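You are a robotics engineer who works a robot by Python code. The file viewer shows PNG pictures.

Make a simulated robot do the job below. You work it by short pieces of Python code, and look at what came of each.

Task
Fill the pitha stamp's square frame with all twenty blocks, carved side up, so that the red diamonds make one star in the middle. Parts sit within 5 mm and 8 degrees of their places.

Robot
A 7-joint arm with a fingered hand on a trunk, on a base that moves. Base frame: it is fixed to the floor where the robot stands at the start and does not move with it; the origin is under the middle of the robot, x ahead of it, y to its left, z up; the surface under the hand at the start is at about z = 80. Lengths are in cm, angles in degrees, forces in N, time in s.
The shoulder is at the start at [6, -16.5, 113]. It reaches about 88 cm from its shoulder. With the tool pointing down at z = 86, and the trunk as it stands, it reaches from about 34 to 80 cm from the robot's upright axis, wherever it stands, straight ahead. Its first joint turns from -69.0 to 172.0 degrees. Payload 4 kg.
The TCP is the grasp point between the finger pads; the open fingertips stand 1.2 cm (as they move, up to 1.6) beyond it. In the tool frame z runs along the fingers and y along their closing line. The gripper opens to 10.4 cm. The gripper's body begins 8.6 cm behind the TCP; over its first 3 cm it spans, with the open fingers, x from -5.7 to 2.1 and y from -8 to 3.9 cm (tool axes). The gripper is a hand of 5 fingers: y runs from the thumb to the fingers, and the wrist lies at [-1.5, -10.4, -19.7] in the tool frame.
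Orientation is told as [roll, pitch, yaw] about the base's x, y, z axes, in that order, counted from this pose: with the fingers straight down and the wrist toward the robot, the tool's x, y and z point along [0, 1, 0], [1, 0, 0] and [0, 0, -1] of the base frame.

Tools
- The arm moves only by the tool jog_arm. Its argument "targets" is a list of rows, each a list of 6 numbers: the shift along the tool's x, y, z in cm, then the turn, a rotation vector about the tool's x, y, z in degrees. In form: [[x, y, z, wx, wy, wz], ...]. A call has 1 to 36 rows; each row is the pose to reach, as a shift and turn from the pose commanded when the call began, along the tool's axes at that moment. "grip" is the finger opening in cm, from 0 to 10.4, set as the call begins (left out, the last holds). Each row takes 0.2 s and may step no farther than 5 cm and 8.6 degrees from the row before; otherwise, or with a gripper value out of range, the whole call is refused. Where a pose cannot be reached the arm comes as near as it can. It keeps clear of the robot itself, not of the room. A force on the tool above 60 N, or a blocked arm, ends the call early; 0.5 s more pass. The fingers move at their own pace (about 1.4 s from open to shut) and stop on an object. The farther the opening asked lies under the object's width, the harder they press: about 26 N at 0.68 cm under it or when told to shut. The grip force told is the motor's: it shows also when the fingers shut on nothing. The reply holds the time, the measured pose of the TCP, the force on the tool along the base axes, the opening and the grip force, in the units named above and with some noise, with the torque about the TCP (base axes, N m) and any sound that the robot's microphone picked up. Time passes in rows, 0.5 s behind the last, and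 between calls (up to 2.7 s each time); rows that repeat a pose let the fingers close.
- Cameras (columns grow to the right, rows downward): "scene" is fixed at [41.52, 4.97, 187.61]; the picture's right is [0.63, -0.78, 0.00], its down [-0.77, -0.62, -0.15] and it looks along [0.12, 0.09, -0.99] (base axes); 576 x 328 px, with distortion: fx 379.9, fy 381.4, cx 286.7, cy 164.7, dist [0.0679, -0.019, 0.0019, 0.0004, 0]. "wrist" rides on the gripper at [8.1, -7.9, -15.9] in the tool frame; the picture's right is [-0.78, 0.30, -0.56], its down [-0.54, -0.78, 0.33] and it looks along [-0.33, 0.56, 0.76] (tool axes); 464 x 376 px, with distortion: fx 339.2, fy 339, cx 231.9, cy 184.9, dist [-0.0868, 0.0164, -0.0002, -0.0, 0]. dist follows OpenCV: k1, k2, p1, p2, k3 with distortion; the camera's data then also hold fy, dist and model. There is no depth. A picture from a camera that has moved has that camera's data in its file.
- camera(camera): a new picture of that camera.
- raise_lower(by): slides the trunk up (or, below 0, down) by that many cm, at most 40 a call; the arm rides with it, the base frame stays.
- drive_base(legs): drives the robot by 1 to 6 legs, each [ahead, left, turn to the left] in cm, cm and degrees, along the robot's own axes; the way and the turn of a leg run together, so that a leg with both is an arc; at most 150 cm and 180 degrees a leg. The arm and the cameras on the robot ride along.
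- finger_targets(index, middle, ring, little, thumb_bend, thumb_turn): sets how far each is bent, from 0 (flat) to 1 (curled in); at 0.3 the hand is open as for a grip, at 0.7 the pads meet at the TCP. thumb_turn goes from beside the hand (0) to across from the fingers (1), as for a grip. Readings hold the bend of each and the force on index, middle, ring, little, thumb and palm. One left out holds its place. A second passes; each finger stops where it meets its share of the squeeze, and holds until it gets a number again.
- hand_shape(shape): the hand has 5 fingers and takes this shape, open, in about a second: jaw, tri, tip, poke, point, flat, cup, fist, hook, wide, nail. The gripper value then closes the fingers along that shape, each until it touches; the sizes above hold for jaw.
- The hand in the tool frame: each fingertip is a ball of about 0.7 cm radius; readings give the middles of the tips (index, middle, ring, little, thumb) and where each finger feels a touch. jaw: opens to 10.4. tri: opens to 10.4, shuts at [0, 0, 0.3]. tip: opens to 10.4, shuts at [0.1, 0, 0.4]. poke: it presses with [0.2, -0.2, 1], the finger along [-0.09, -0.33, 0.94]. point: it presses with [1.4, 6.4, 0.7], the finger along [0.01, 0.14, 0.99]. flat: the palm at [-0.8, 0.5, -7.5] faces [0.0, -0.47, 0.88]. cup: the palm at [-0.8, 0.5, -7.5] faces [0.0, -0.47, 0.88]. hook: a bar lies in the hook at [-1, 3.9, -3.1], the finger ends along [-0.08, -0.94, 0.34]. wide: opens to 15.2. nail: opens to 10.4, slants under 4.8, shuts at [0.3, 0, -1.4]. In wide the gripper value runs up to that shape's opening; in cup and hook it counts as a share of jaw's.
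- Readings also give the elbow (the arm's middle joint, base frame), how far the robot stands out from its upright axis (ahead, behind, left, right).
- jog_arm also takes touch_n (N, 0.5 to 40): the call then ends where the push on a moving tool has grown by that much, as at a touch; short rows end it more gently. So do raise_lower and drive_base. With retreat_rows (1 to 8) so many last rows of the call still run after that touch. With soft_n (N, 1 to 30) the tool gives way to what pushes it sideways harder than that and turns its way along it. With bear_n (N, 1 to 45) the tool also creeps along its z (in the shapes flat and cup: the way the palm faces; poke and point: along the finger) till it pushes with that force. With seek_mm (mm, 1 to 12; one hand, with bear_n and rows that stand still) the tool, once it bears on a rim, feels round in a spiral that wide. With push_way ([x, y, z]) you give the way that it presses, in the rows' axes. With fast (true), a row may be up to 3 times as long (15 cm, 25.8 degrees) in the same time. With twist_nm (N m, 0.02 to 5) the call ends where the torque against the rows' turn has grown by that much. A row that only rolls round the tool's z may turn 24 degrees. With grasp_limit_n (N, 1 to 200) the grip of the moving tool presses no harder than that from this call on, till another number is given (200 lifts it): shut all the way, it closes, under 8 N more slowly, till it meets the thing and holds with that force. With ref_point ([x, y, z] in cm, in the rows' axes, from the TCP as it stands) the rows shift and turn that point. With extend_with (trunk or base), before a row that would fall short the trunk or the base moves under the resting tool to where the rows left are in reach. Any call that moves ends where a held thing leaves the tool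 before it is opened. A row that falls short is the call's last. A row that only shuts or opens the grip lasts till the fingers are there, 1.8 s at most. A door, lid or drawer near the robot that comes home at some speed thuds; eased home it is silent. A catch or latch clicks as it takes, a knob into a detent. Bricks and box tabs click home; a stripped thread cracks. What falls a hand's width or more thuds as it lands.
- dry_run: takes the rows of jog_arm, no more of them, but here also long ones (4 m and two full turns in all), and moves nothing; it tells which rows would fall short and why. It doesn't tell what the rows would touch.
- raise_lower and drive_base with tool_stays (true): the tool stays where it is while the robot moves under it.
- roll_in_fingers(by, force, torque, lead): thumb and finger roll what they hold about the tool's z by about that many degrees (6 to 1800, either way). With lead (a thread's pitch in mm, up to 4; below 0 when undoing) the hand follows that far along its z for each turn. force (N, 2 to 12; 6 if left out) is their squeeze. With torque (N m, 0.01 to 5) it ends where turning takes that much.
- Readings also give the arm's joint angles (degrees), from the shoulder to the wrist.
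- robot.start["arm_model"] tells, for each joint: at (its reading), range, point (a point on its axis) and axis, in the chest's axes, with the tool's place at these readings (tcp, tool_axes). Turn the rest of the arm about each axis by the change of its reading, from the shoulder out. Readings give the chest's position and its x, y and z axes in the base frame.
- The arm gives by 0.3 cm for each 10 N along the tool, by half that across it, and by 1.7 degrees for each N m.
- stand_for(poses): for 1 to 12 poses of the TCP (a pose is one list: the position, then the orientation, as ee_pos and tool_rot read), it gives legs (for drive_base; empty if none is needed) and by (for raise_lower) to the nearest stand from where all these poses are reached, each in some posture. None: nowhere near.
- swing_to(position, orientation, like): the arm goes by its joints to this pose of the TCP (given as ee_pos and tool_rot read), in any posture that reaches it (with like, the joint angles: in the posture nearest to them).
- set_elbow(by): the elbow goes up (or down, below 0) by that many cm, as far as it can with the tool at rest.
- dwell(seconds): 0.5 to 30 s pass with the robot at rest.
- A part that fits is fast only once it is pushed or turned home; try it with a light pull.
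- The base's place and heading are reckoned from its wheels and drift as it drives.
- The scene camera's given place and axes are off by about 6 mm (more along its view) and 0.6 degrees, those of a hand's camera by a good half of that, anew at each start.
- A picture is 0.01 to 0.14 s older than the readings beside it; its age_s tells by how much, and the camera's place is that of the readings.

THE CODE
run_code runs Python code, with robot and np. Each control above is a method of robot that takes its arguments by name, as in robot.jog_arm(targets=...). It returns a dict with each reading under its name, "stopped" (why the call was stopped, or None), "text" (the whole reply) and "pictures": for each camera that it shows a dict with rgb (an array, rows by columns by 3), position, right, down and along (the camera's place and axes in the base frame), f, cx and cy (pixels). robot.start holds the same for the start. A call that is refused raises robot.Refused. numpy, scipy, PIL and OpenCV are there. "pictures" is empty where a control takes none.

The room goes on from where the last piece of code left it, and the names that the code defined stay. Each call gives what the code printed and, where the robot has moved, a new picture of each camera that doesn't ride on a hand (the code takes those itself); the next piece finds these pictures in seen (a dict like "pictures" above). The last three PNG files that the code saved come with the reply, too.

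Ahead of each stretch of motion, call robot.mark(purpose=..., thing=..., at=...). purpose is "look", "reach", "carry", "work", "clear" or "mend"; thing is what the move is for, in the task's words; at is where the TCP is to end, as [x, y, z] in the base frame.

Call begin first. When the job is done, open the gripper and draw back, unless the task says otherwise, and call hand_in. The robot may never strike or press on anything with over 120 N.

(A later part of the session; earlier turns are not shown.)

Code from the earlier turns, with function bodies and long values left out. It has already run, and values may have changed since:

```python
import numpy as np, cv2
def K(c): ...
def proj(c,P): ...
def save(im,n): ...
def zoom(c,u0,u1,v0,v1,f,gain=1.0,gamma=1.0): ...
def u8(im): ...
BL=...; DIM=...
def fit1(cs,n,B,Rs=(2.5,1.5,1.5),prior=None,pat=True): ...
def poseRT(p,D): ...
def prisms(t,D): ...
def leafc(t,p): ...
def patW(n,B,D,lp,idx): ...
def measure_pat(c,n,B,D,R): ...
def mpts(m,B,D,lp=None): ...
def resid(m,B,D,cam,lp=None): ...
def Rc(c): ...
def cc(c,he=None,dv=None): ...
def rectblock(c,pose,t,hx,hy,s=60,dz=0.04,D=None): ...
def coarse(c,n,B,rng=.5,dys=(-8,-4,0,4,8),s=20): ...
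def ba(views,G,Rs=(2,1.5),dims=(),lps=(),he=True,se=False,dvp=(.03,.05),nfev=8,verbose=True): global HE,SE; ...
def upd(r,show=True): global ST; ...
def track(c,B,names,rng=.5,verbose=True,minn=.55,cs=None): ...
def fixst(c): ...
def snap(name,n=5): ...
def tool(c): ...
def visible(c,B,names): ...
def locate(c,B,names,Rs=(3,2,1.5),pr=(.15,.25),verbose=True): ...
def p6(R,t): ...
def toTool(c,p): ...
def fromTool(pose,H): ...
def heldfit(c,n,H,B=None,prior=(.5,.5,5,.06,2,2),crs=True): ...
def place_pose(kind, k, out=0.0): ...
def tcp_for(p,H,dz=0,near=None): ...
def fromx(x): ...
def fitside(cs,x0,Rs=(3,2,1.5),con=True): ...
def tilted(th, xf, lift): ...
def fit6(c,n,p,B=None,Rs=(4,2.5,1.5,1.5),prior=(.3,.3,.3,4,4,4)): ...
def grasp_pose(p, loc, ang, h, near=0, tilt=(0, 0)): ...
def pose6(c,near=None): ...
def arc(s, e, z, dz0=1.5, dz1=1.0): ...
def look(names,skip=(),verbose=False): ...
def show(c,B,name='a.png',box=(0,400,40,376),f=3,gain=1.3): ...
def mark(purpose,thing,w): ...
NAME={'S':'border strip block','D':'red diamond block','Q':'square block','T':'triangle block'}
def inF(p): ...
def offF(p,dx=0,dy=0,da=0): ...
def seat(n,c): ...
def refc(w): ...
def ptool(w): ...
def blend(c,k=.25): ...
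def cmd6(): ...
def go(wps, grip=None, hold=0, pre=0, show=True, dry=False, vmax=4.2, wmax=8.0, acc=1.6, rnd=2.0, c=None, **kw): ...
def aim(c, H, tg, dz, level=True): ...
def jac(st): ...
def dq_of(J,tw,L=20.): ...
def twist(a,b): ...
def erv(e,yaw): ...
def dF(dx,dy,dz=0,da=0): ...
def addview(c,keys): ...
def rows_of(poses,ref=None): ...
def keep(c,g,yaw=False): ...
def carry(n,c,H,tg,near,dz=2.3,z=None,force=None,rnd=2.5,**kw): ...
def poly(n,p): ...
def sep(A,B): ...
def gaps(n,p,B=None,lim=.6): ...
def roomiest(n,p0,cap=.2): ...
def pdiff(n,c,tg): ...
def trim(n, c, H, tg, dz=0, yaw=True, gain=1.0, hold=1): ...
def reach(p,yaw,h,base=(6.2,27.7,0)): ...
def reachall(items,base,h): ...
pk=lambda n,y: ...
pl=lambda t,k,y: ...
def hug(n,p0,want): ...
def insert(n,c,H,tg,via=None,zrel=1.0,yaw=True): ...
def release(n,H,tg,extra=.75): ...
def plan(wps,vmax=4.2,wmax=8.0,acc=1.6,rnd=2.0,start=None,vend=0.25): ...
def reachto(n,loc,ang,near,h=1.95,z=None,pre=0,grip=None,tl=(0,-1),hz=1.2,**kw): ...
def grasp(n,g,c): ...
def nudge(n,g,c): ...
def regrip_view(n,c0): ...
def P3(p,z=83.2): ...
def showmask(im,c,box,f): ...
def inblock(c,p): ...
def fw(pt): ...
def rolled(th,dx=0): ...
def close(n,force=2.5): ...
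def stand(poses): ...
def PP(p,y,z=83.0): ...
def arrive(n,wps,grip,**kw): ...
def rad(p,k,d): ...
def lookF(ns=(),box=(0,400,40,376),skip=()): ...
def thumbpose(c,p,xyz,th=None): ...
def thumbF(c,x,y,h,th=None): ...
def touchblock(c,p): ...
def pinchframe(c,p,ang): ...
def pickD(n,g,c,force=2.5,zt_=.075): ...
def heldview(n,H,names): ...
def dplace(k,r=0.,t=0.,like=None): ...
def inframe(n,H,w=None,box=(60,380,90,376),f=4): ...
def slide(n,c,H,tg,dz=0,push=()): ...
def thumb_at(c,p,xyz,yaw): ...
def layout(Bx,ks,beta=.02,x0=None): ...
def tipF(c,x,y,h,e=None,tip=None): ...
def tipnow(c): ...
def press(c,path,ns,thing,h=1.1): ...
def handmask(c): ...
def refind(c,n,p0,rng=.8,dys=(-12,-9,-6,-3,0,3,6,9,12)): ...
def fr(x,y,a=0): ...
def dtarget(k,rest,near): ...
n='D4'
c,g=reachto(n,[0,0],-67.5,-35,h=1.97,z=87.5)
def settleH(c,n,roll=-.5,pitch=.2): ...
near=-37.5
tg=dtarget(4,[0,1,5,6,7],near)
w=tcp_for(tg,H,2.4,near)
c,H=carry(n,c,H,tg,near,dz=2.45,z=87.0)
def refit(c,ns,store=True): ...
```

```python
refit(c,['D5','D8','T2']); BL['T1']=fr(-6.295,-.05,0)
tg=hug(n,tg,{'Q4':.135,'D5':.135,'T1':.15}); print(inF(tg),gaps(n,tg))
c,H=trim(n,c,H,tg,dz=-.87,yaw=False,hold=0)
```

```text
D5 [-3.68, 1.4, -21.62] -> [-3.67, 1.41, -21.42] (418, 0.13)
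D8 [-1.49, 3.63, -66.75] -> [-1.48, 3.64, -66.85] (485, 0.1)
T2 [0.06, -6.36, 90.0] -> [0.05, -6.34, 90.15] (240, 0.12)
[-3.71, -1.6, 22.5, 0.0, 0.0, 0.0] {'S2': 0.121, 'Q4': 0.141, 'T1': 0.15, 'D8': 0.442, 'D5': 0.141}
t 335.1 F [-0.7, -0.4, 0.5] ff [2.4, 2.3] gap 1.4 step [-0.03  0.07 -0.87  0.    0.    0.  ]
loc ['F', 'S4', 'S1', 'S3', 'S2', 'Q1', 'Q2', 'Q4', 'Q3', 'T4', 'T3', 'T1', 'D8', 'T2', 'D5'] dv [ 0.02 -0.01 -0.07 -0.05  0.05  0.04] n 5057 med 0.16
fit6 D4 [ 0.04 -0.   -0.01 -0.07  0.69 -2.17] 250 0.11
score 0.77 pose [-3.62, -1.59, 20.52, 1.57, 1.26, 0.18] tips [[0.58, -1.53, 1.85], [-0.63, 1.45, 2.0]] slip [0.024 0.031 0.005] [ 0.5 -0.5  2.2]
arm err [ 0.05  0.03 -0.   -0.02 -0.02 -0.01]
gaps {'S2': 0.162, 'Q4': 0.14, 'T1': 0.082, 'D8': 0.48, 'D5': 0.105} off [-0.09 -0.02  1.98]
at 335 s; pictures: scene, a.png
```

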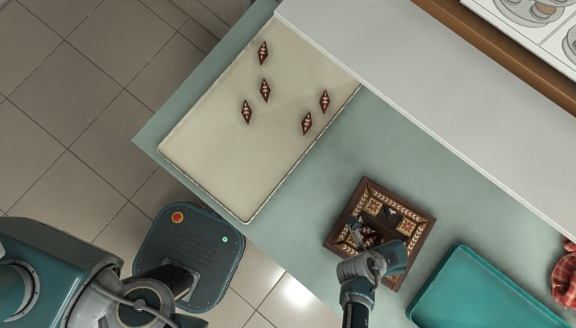

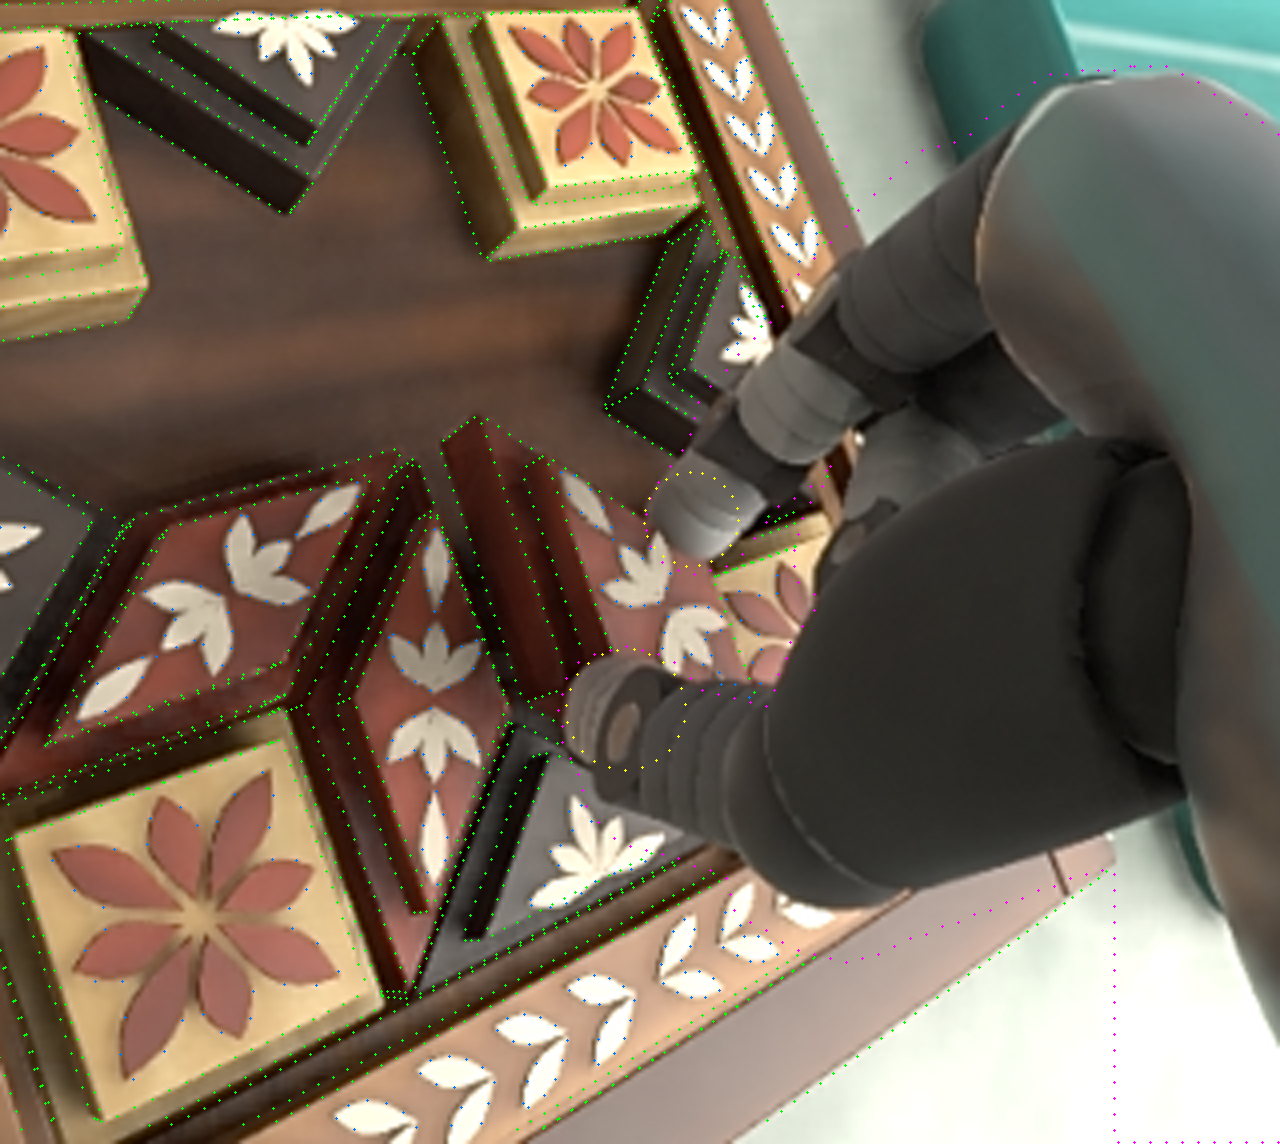

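```python
t2=tg.copy(); t2[2]=c['B'][n][2]; t2=hug(n,t2,{'Q4':.125,'D5':.125,'T1':.12}); print(inF(t2),gaps(n,t2),pdiff(n,c,t2))
c,H=insert(n,c,H,t2,zrel=1.17,yaw=False)
```

```text
[-3.58, -1.6, 20.52, 0.0, 0.0, 0.0] {'S2': 0.2, 'Q4': 0.123, 'T1': 0.12, 'D8': 0.496, 'D5': 0.123} [ 0.0356335  -0.00709413  0.        ]
t 335.9 F [0.9, -0.7, -0.1] ff [2.3, 2.7] gap 1.43 touch [[-0.05, 1.13, 0.4], [0.05, -1.05, 0.43]]
loc ['F', 'S4', 'S1', 'S3', 'S2', 'Q1', 'Q2', 'Q4', 'Q3', 'T4', 'T3', 'T1', 'D8', 'T2', 'D5'] dv [-0.01  0.06 -0.03 -0.01  0.13  0.13] n 4936 med 0.16
fit6 D4 [ 0.05  0.11 -0.    2.32 -1.16 -1.03] 256 0.13
score 0.72 pose [-3.44, -1.61, 19.42, 1.28, 2.78, -1.97] tips [[0.59, -1.54, 1.87], [-0.72, 1.44, 1.86]] slip [ 0.114 -0.029  0.003] [0.5 2.5 1. ]
arm err [ 0.1  -0.11  0.11  0.04 -0.02 -0.04]
gaps {'S2': 0.32, 'Q4': 0.109, 'T1': 0.165, 'D8': 0.567, 'D5': 0.129} off [-0.14  0.01  1.1 ]
at 336 s; pictures: scene, a.png
```

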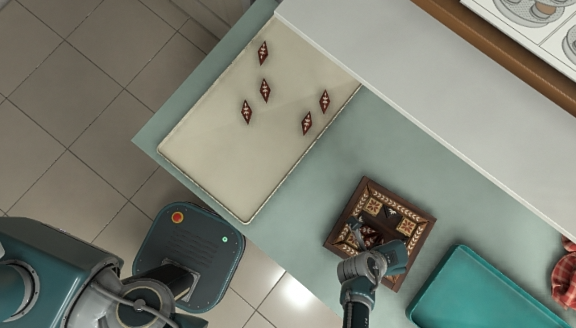

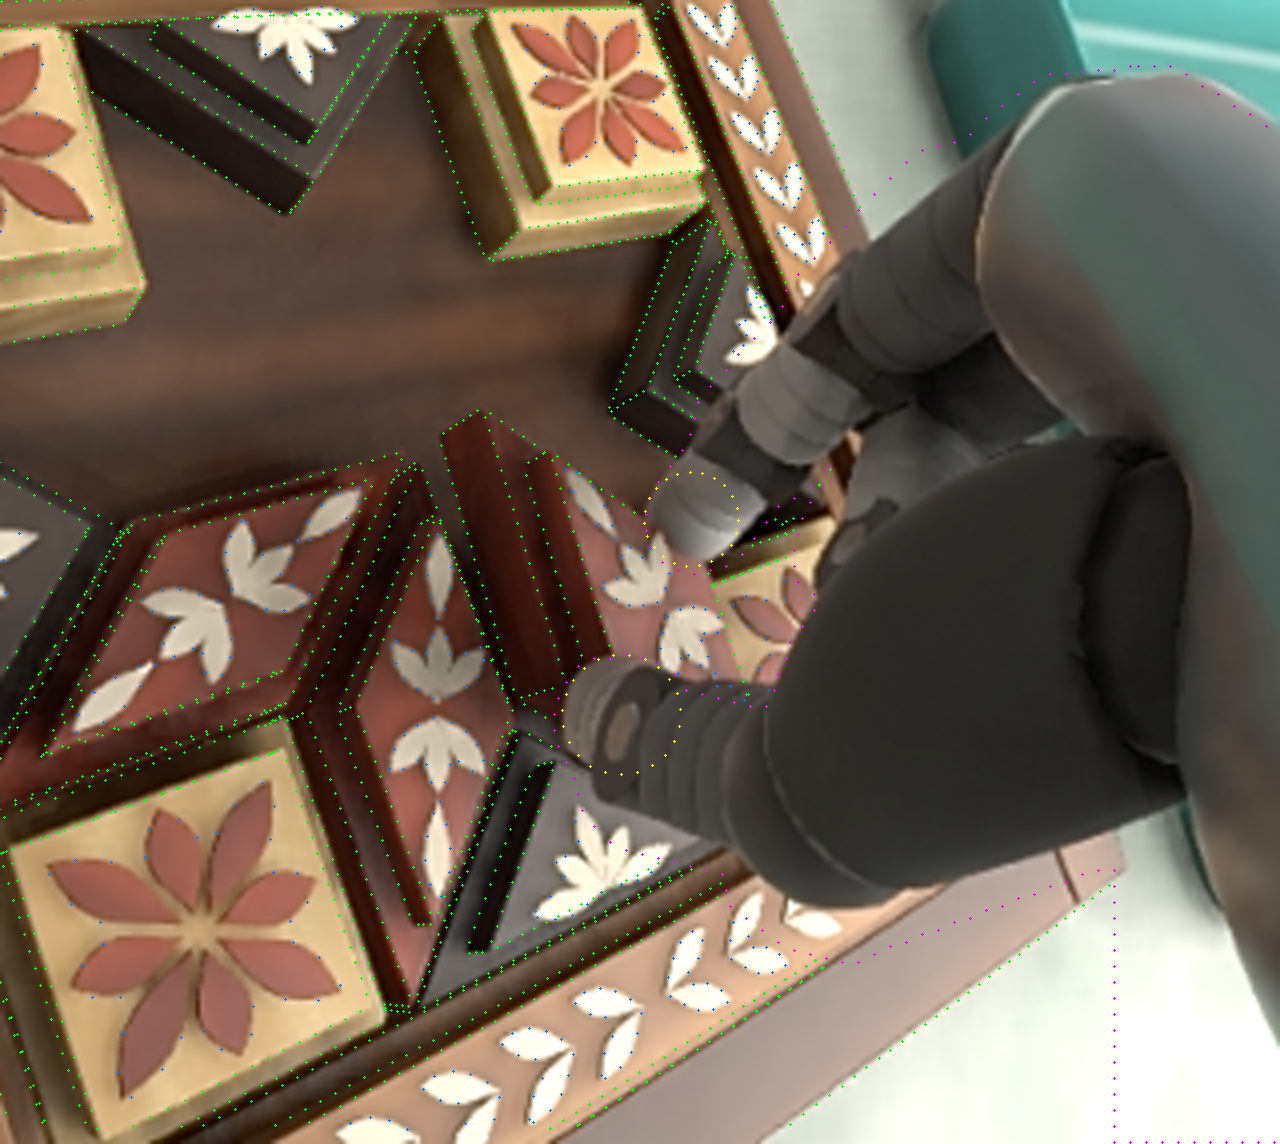

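```python
def cornersF(n,p):
    R,t=poseRT(np.array(p,float),DIM); V=prisms(n[0],DIM)[0][0]; W=np.c_[V,np.zeros(len(V))]@R.T+t; Rf,tf=poseRT(BL['F'],DIM)
    return np.c_[((W-tf)@Rf)[:,:2],W[:,2]-DIM['zf']].round(2)
c,H=inframe(n,H,box=(130,290,160,320),f=7)
for k in (n,'D5','T1','Q4'): print(k,cornersF(k,c['B'][k]).tolist())
refit(c,['D5','T1','Q4','D8'],store=False)
save(np.clip(cv2.resize(c['rgb'][160:320,130:290].astype(np.float32),None,fx=7,fy=7,interpolation=cv2.INTER_CUBIC)*2.2,0,255).astype(np.uint8),'b.png')
```

```text
loc ['F', 'S4', 'S1', 'S3', 'S2', 'Q1', 'Q2', 'Q4', 'Q3', 'T4', 'T3', 'T1', 'D8', 'T2', 'D5'] dv [-0.01  0.06 -0.03 -0.01  0.13  0.13] n 4939 med 0.16
fit6 D4 [ 0.01  0.02 -0.    0.51 -0.42  0.31] 262 0.11
score 0.73 pose [-3.43, -1.6, 19.73, 1.28, 3.04, -2.57] tips [[0.58, -1.55, 1.88], [-0.71, 1.44, 1.87]] slip [0.02  0.    0.003] [-0.   0.7 -0.3]
D4 [[0.09, -0.34, 1.44], [-3.95, -0.15, 1.36], [-6.94, -2.86, 1.11], [-2.9, -3.05, 1.19]]
D5 [[-0.19, 0.04, 0.0], [-3.11, 2.85, 0.0], [-7.15, 2.77, 0.0], [-4.24, -0.03, 0.0]]
T1 [[-4.39, -0.05, 0.0], [-7.23, 2.79, 0.0], [-7.23, -2.89, 0.0]]
Q4 [[-3.03, -7.27, 0.0], [-3.03, -3.18, 0.0], [-7.12, -3.18, 0.0], [-7.12, -7.27, 0.0]]
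D5 [-3.67, 1.41, -21.42] -> [-3.67, 1.41, -21.46] (415, 0.13)
T1 [-6.29, -0.05, 0.0] -> [-6.29, -0.09, 0.23] (190, 0.23)
Q4 [-5.07, -5.22, -0.0] -> [-5.04, -5.17, 0.12] (63, 0.07)
D8 [-1.48, 3.64, -66.85] -> [-1.48, 3.64, -66.83] (489, 0.11)
at 336 s; pictures: a.png, b.png
```

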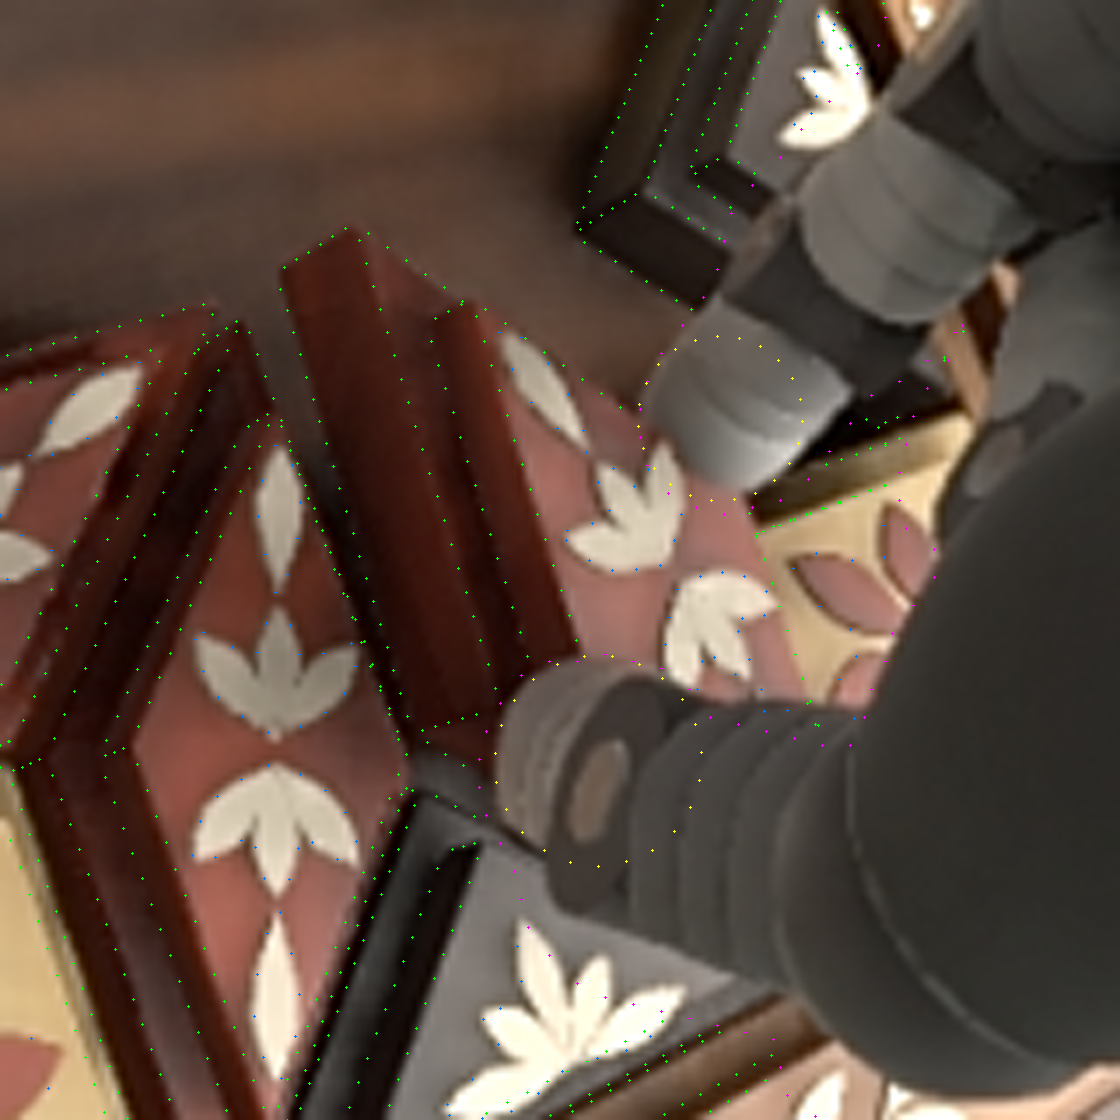

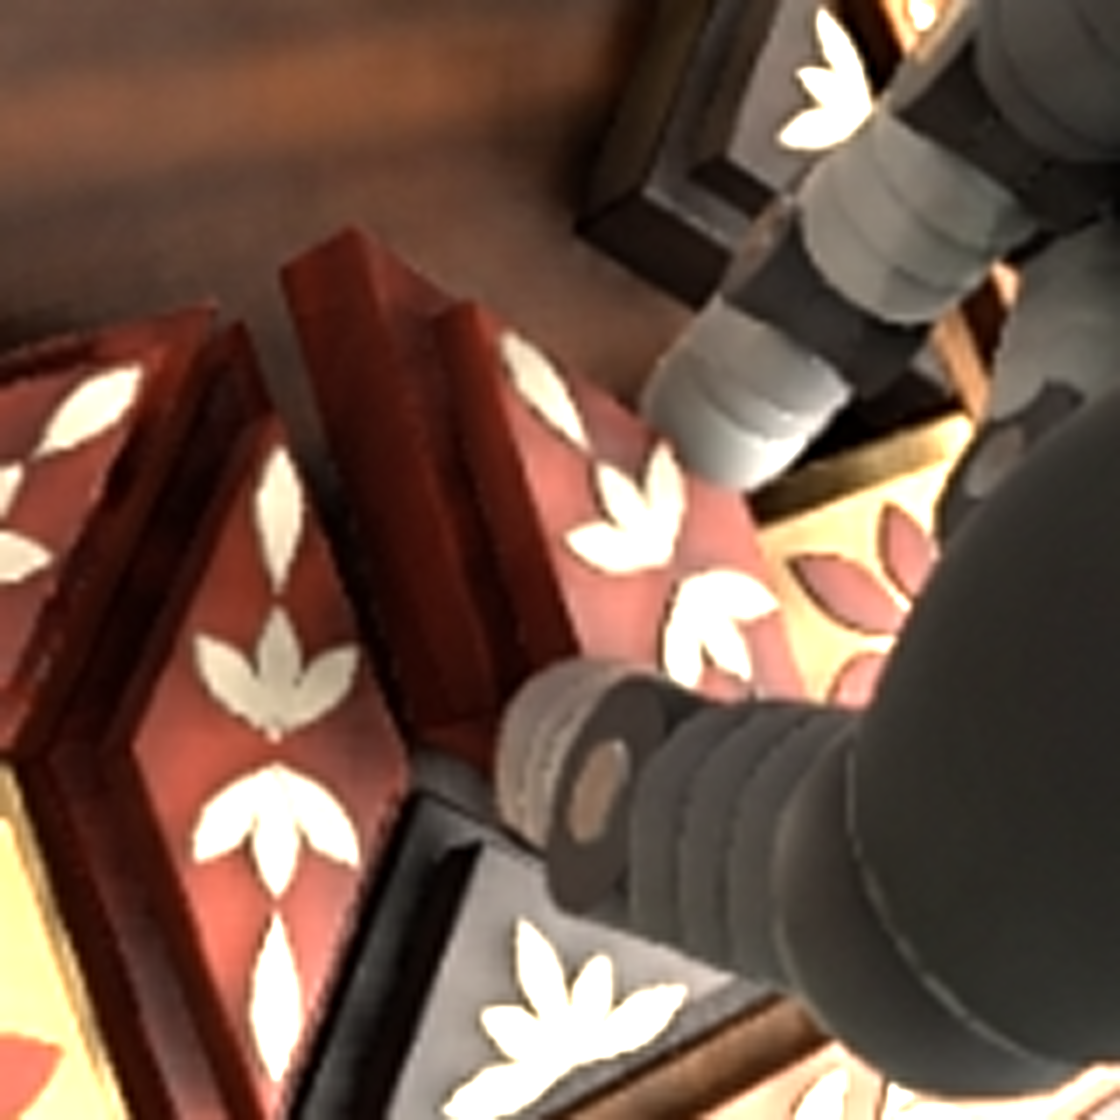

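```python
def wire(c,items,box,f=8,gain=2.0,name='b.png'):
    u0,u1,v0,v1=box; im=u8(zoom(c,u0,u1,v0,v1,f,gain,.75)).copy(); k=cc(c)
    for n,p,z,col in items:
        R,t=poseRT(np.array(p,float),DIM); V=prisms(n[0],DIM)[0][0]; W=np.c_[V,np.full(len(V),z)]@R.T+t
        for i in range(len(W)):
            P=np.linspace(W[i],W[(i+1)%len(W)],40); uv=(proj(k,P)-[u0,v0]+.5)*f-.5
            for q in uv: cv2.circle(im,(int(round(q[0])),int(round(q[1]))),1,col,-1)
    save(im,name)
B=c['B']; wire(c,[(n,B[n],0,(0,255,0)),(n,B[n],1.35,(255,255,0)),('D5',B['D5'],1.35,(0,200,255)),('T1',B['T1'],1.35,(255,0,255)),('Q4',B['Q4'],1.35,(255,255,255))],(140,270,180,310),f=8)
```

```text
at 336 s; pictures: b.png
```

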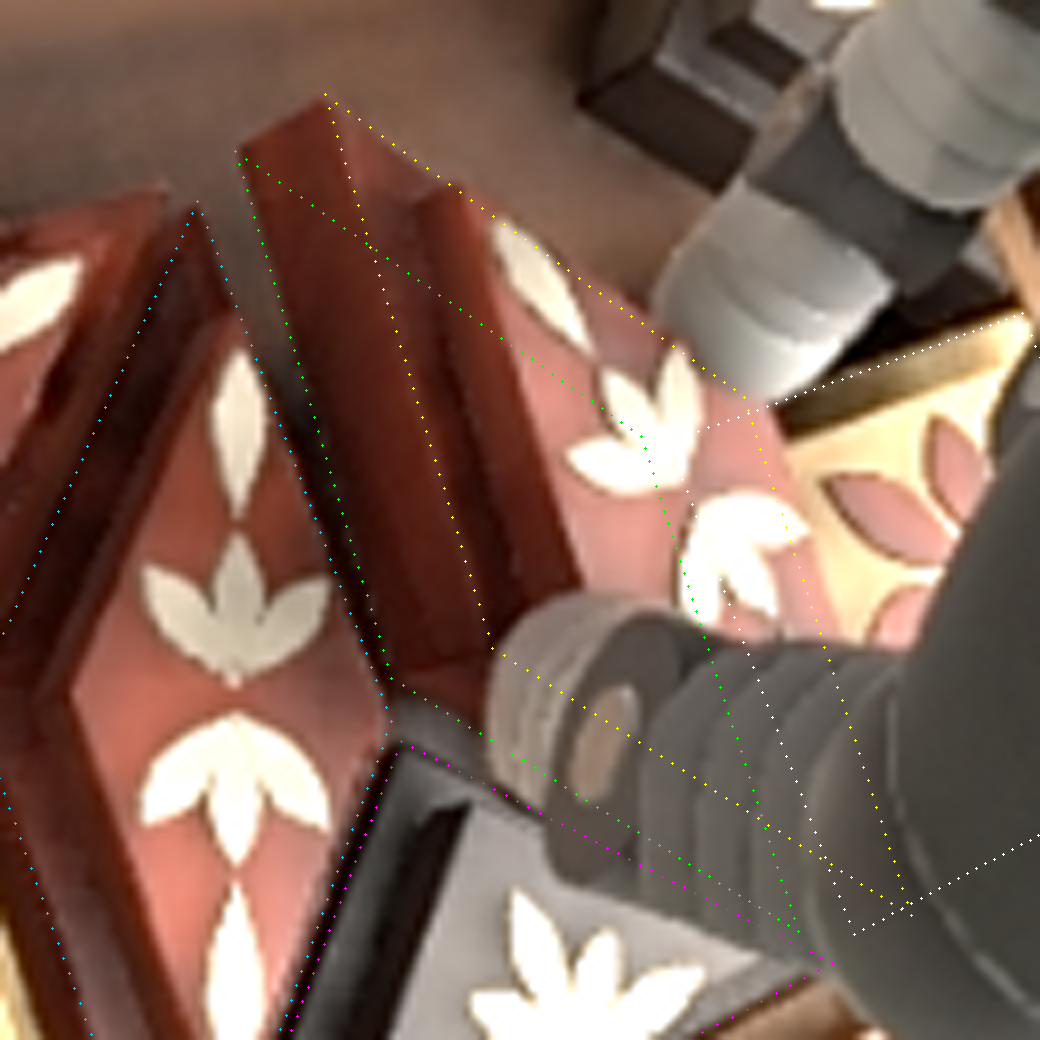

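```python
tg=fr(-3.68,-1.61,22.5); print(gaps(n,tg)); c,H=trim(n,c,H,tg,dz=-.08,yaw=True,hold=0); print(cornersF(n,c['B'][n]).tolist())
```

```text
{'S2': 0.151, 'Q4': 0.135, 'T1': 0.176, 'D8': 0.426, 'D5': 0.148}
t 336.6 F [-0.2, -0.5, 0.0] ff [2.5, 2.5] gap 1.43 step [-0.23 -0.02 -0.08  0.    0.    2.77]
loc ['F', 'S4', 'S1', 'S3', 'S2', 'Q1', 'Q2', 'Q4', 'Q3', 'T4', 'T3', 'T1', 'D8', 'T2', 'D5'] dv [ 0.17  0.03 -0.02  0.05 -0.05  0.1 ] n 5100 med 0.17
fit6 D4 [-0.06  0.03  0.    0.65  1.37  1.13] 261 0.17
score 0.78 pose [-3.77, -1.5, 23.34, 1.15, 4.32, -1.72] tips [[0.56, -1.56, 1.92], [-0.68, 1.44, 1.82]] slip [-0.012 -0.062 -0.003] [ 1.5 -0.3 -1.1]
arm err [-0.05  0.05 -0.05  0.01  0.03 -0.24]
gaps {'S2': 0.087, 'Q4': 0.201, 'T1': 0.028, 'D8': 0.385, 'D5': 0.045} off [ 0.1  -0.08 -0.84]
[[-0.34, -0.01, 1.26], [-4.38, -0.08, 1.27], [-7.2, -2.98, 1.04], [-3.15, -2.91, 1.04]]
at 337 s; pictures: scene, a.png
```

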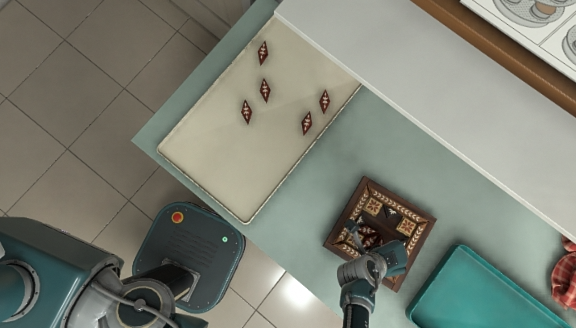

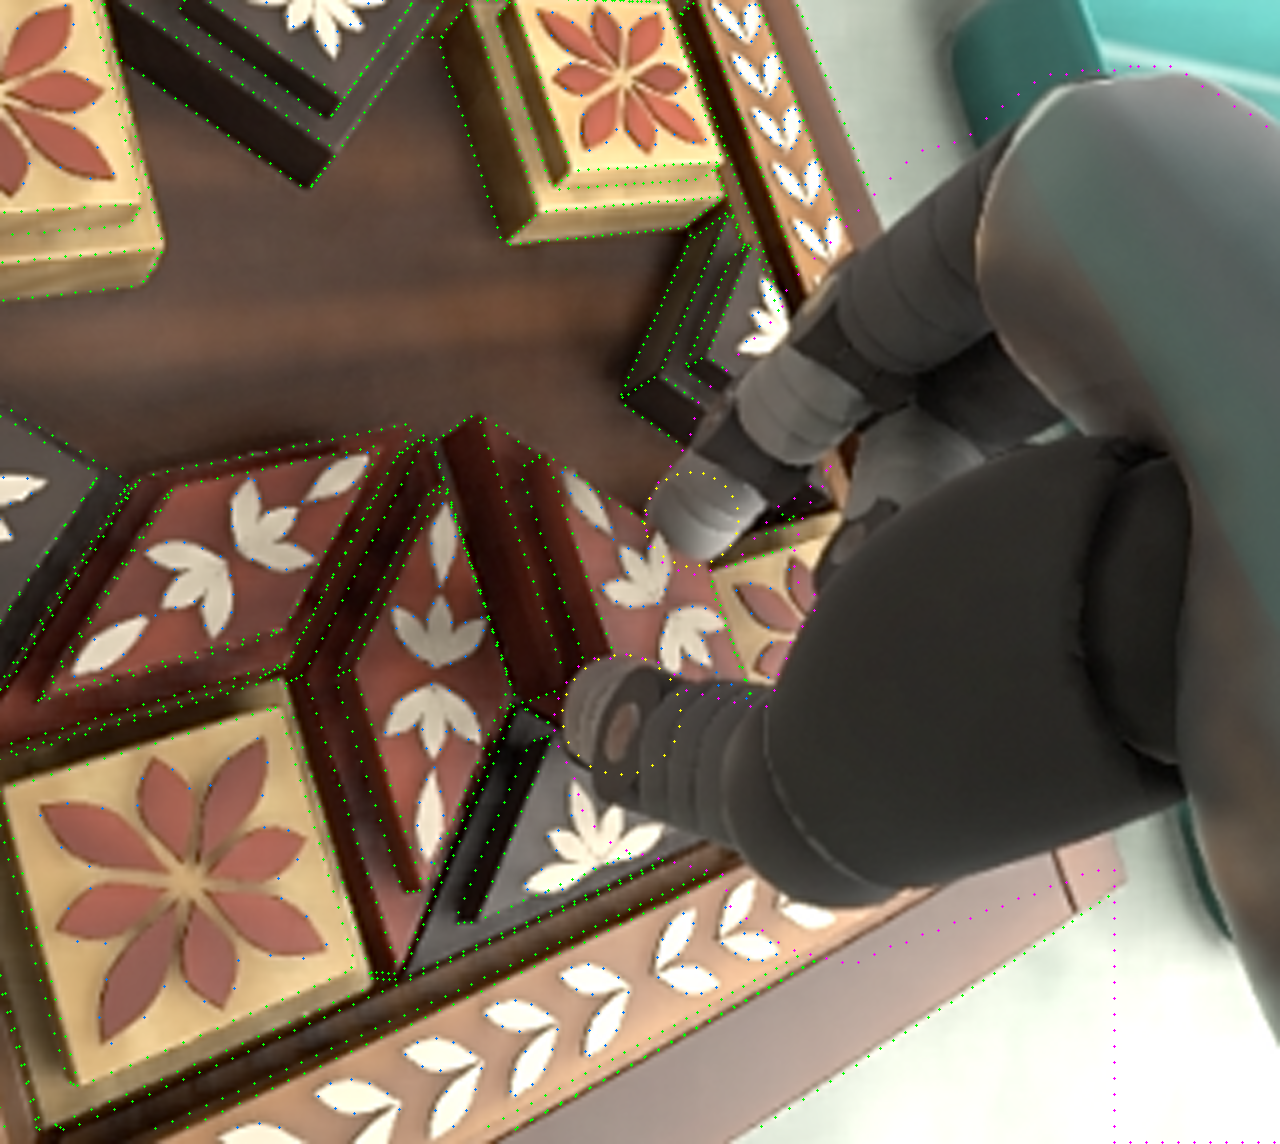

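```python
B=c['B']; wire(c,[(n,B[n],0,(0,255,0)),(n,B[n],1.35,(255,255,0)),('D5',B['D5'],1.35,(0,200,255)),('T1',B['T1'],1.35,(255,0,255))],(140,270,180,310),f=8,gain=3)
refit(c,['D5','T1','Q4','D8'],store=False)
save(u8(zoom(c,140,270,180,310,8,3,.75)),'c.png')
```

```text
D5 [-3.67, 1.41, -21.42] -> [-3.67, 1.41, -21.48] (434, 0.13)
T1 [-6.29, -0.05, 0.0] -> [-6.28, -0.08, 0.46] (173, 0.22)
Q4 [-5.07, -5.22, -0.0] -> [-5.05, -5.25, 0.97] (60, 0.25)
D8 [-1.48, 3.64, -66.85] -> [-1.48, 3.64, -66.9] (489, 0.11)
at 337 s; pictures: b.png, c.png
```

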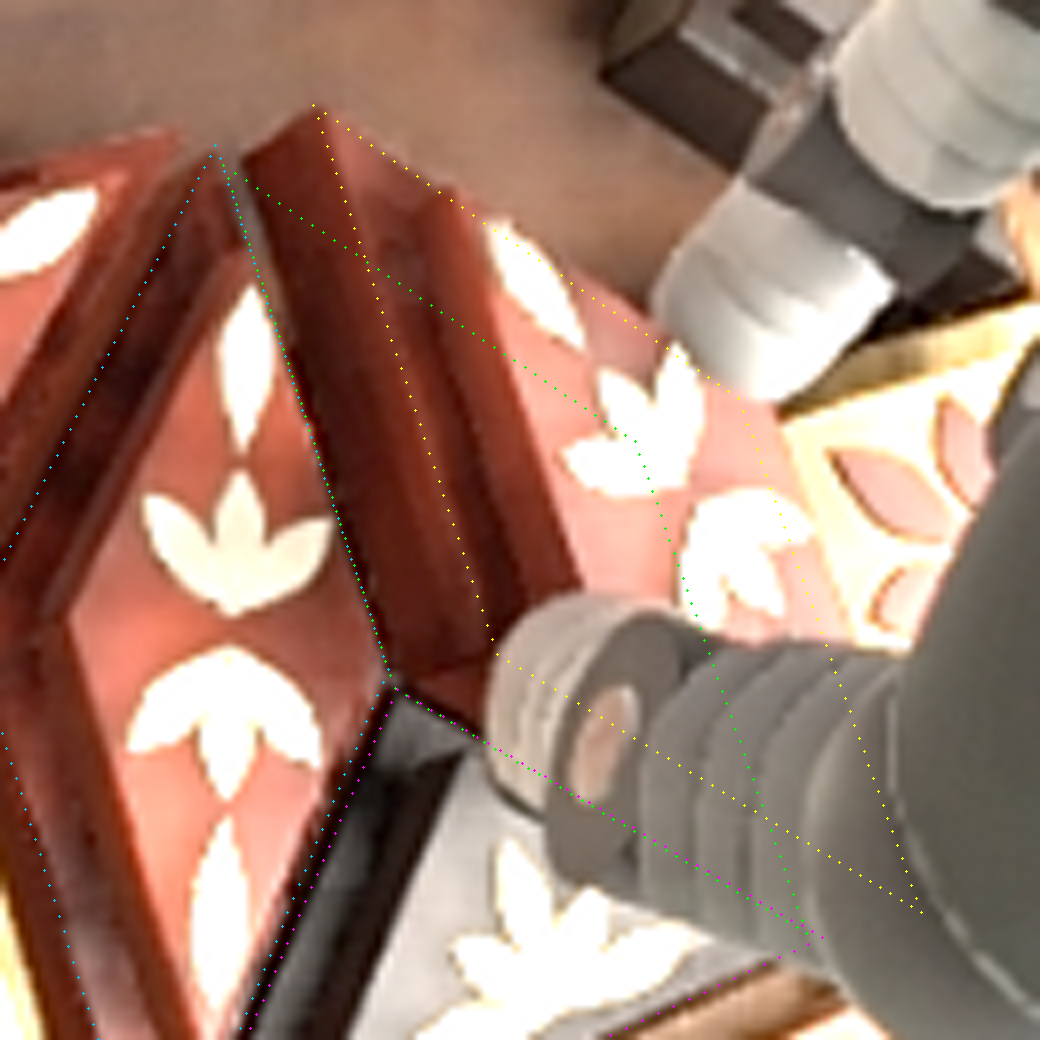

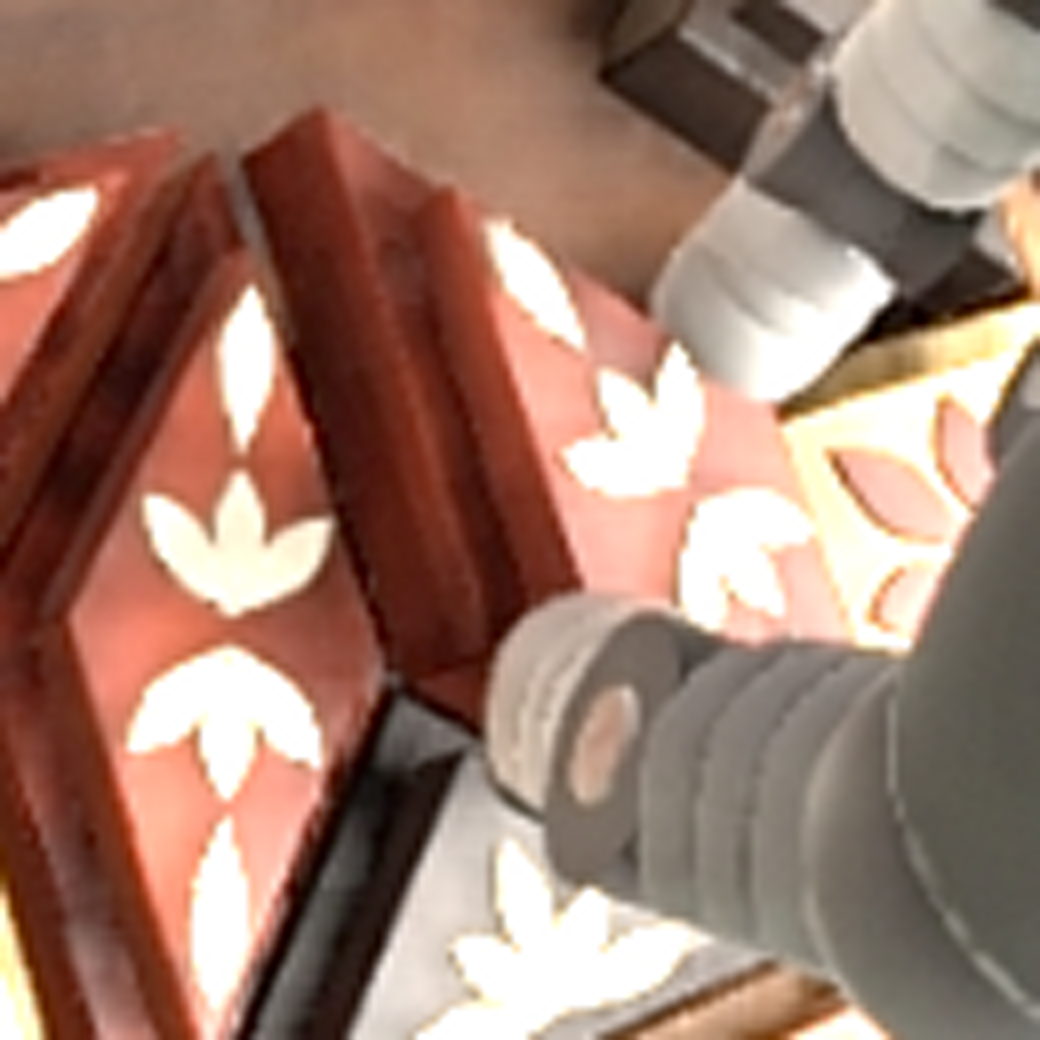

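```python
mark('clear',NAME['D'],cmd6()); c=release(n,H,tg,extra=.25)
```

```text
fit6 D4 [ 0.02  0.   -0.04  0.72 -0.57  0.52] 256 0.09
t 338.1 landed 0.87 [-3.7, -1.63, 22.2, 0.0, 0.0, 0.0] (253, 0.1) 6dof [-3.68, -1.63, 22.71, -0.04, 0.34, -0.85] gaps {'S2': 0.124, 'Q4': 0.108, 'T1': 0.161, 'D8': 0.465, 'D5': 0.169} ff [0.0, 0.0] []
at 338 s; pictures: scene, a.png
```

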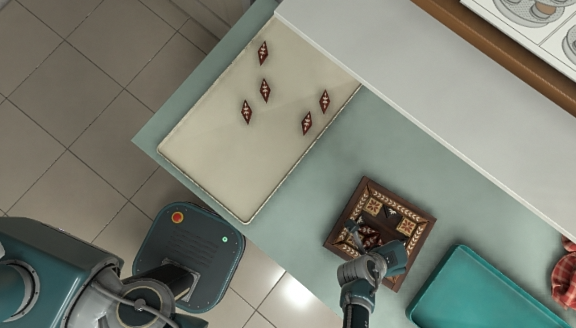

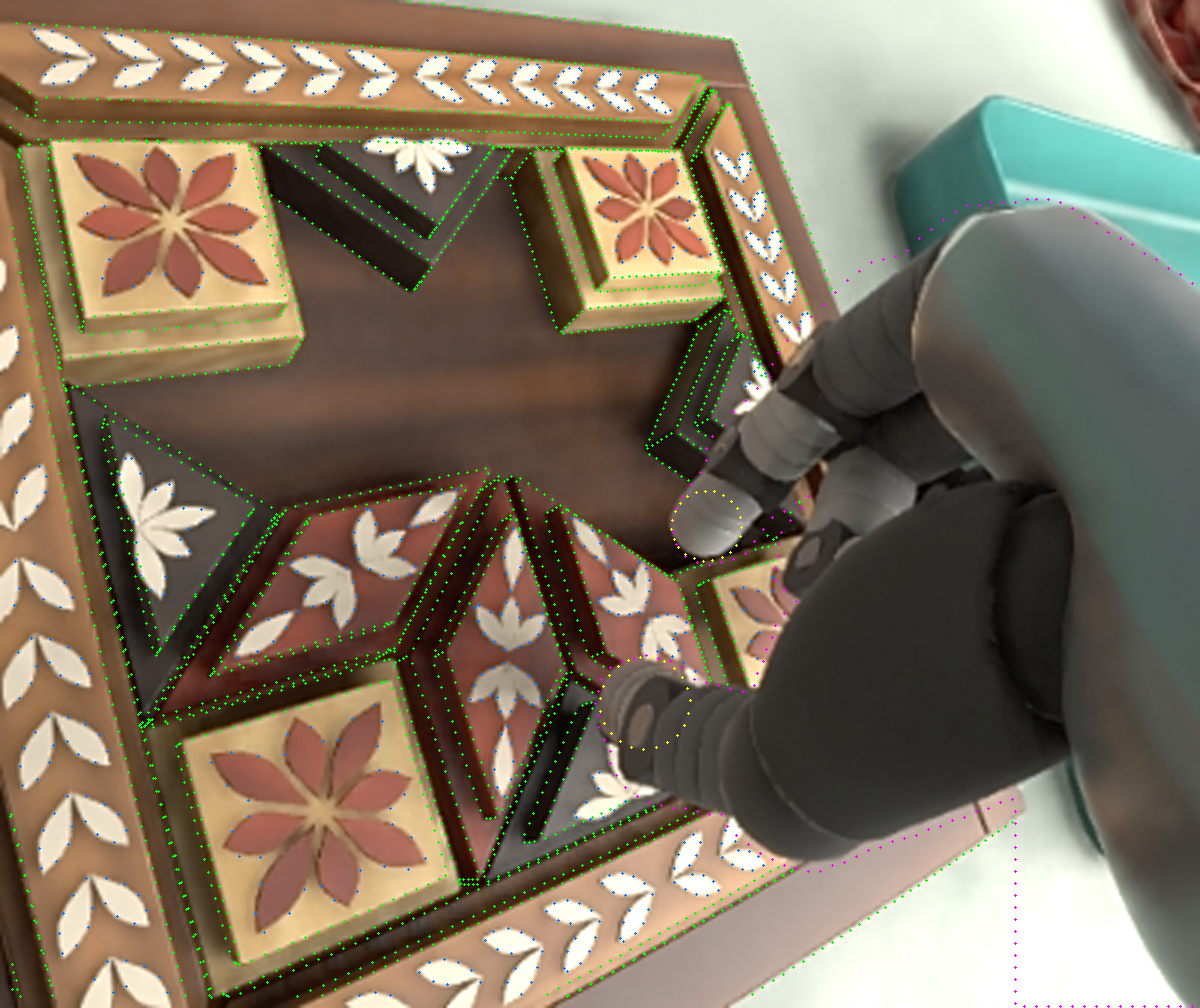

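```python
def pickD(n,g,c,force=2.5,zt_=.085,bias=(-.04,0,-.08)):
    c=grasp(n,g+np.r_[bias,0,0,0],c); e=pose6(c)-keep(c,g); ax=np.array([np.cos(np.radians(g[5])),np.sin(np.radians(g[5]))]); print('err',e.round(2))
    if abs(e[2])>zt_ or abs(e[0]*ax[1]-e[1]*ax[0])>.17 or abs(e[:2]@ax)>.25: c=nudge(n,g,c)
    c,H=close(n,force); print(pinchframe(c,c['B'][n],g[5]-c['B'][n][2]).tolist(),touchblock(c,c['B'][n])); return c,H
n='D3'; c,g=reachto(n,[0,0],-67.5,-22,h=1.97,z=87.5)
```

```text
18 every row is in reach
t 342.1 pos [59.91, 33.32, 84.18] rot [0.1, -1.0, -22.2] F [-0.1, 1.2, 0.3] gap 2.98 gf 0.1 ff [0.1, 0.0] tips [[0.05, 2.05, 0.39], [0.0, -2.1, 0.33]] touch None cam [  8.04  -7.9  -15.86] stop None 
   rows 18 q [62.7, 31.0, -92.9, 100.9, 27.8, -92.7, 113.1] elbow [46.23, 4.71, 111.24] chest z 125.19 []
loc ['D1', 'D2', 'D3', 'D7'] dv [ 0.02  0.06 -0.07  0.05 -0.16  0.07] n 1132 med 0.13
D3 0.75 [59.44 33.41 45.83] d [0.   0.   0.07] (294, 0.09)
arm err [ 0.37 -0.11 -0.03  0.07 -0.1  -0.47]
at 342 s; pictures: scene, a.png
```

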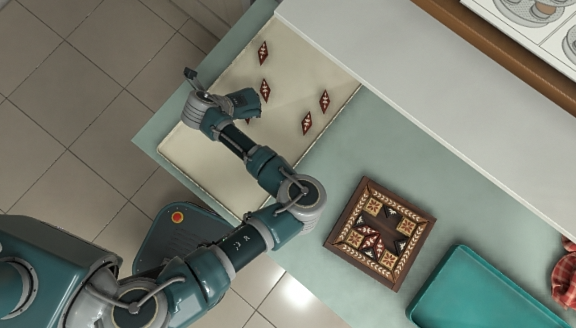

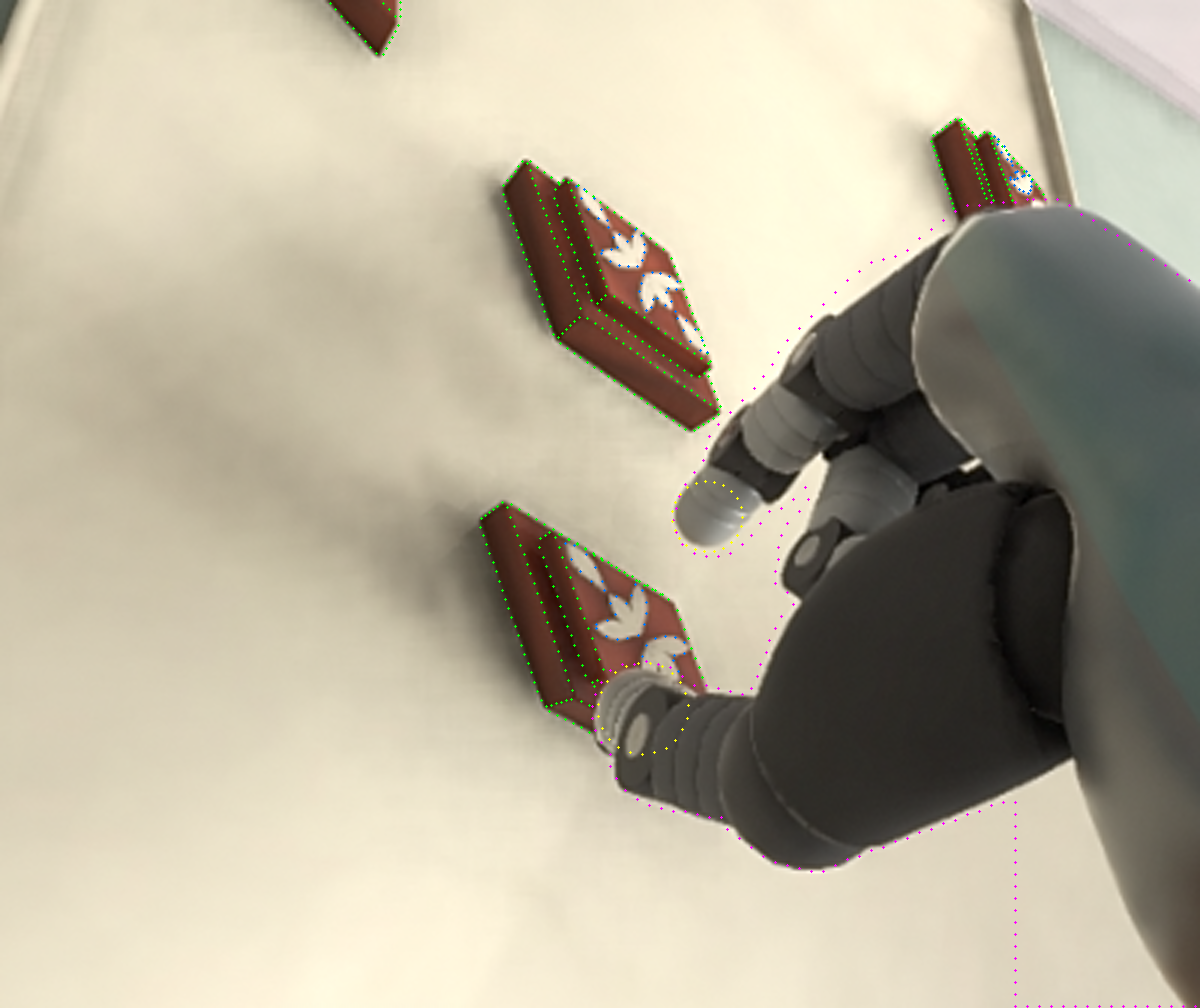

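```python
c,H=pickD(n,g,c,bias=(.05,-.02,-.03))
```

```text
before closing [[0.86, -1.91, 1.82], [-0.73, 1.92, 1.8]] ff [0.0, 0.1] err [-0.05  0.09 -0.12  0.01 -0.04 -0.01] dv [ 0.07  0.15 -0.03  0.04 -0.15  0.06]
err [ 0.    0.07 -0.15  0.    0.    0.  ]
nudged [[0.86, -1.98, 2.0], [-0.74, 1.85, 1.98]] ff [0.1, 0.0] err [0.05 0.02 0.03 0.01 0.03 0.03]
t 345.1 pos [59.55, 33.5, 83.21] rot [0.1, -1.0, -22.2] F [0.3, -0.8, 0.3] gap 1.95 gf 2.0 ff [2.5, 2.5] tips [[-0.01, 1.51, 0.38], [0.02, -1.68, 0.31]] touch [[0.02, 1.07, 0.37], None, None, None, [-0.05, -1.01, 0.33]] cam [  8.02  -7.91 -15.71] stop None 
[2.5, 0.1, 0.0, 0.1, 2.5, 0.0]
D3 0.71 [59.43 33.41 45.58] d [-0.01  0.   -0.25] (272, 0.12)
fit6 D3 [ 0.01  0.   -0.01  0.19 -0.34  0.24] 276 0.11
tips in block [[0.62, -1.51, 1.99], [-0.55, 1.46, 2.01]] H [-0.009 -0.154  2.345]
[[1.63, -0.01, 1.99], [-1.56, 0.05, 2.01]] [[0.48, -1.09, 1.99], None, None, None, [-0.36, 0.81, 2.0]]
at 345 s; pictures: scene, a.png
```

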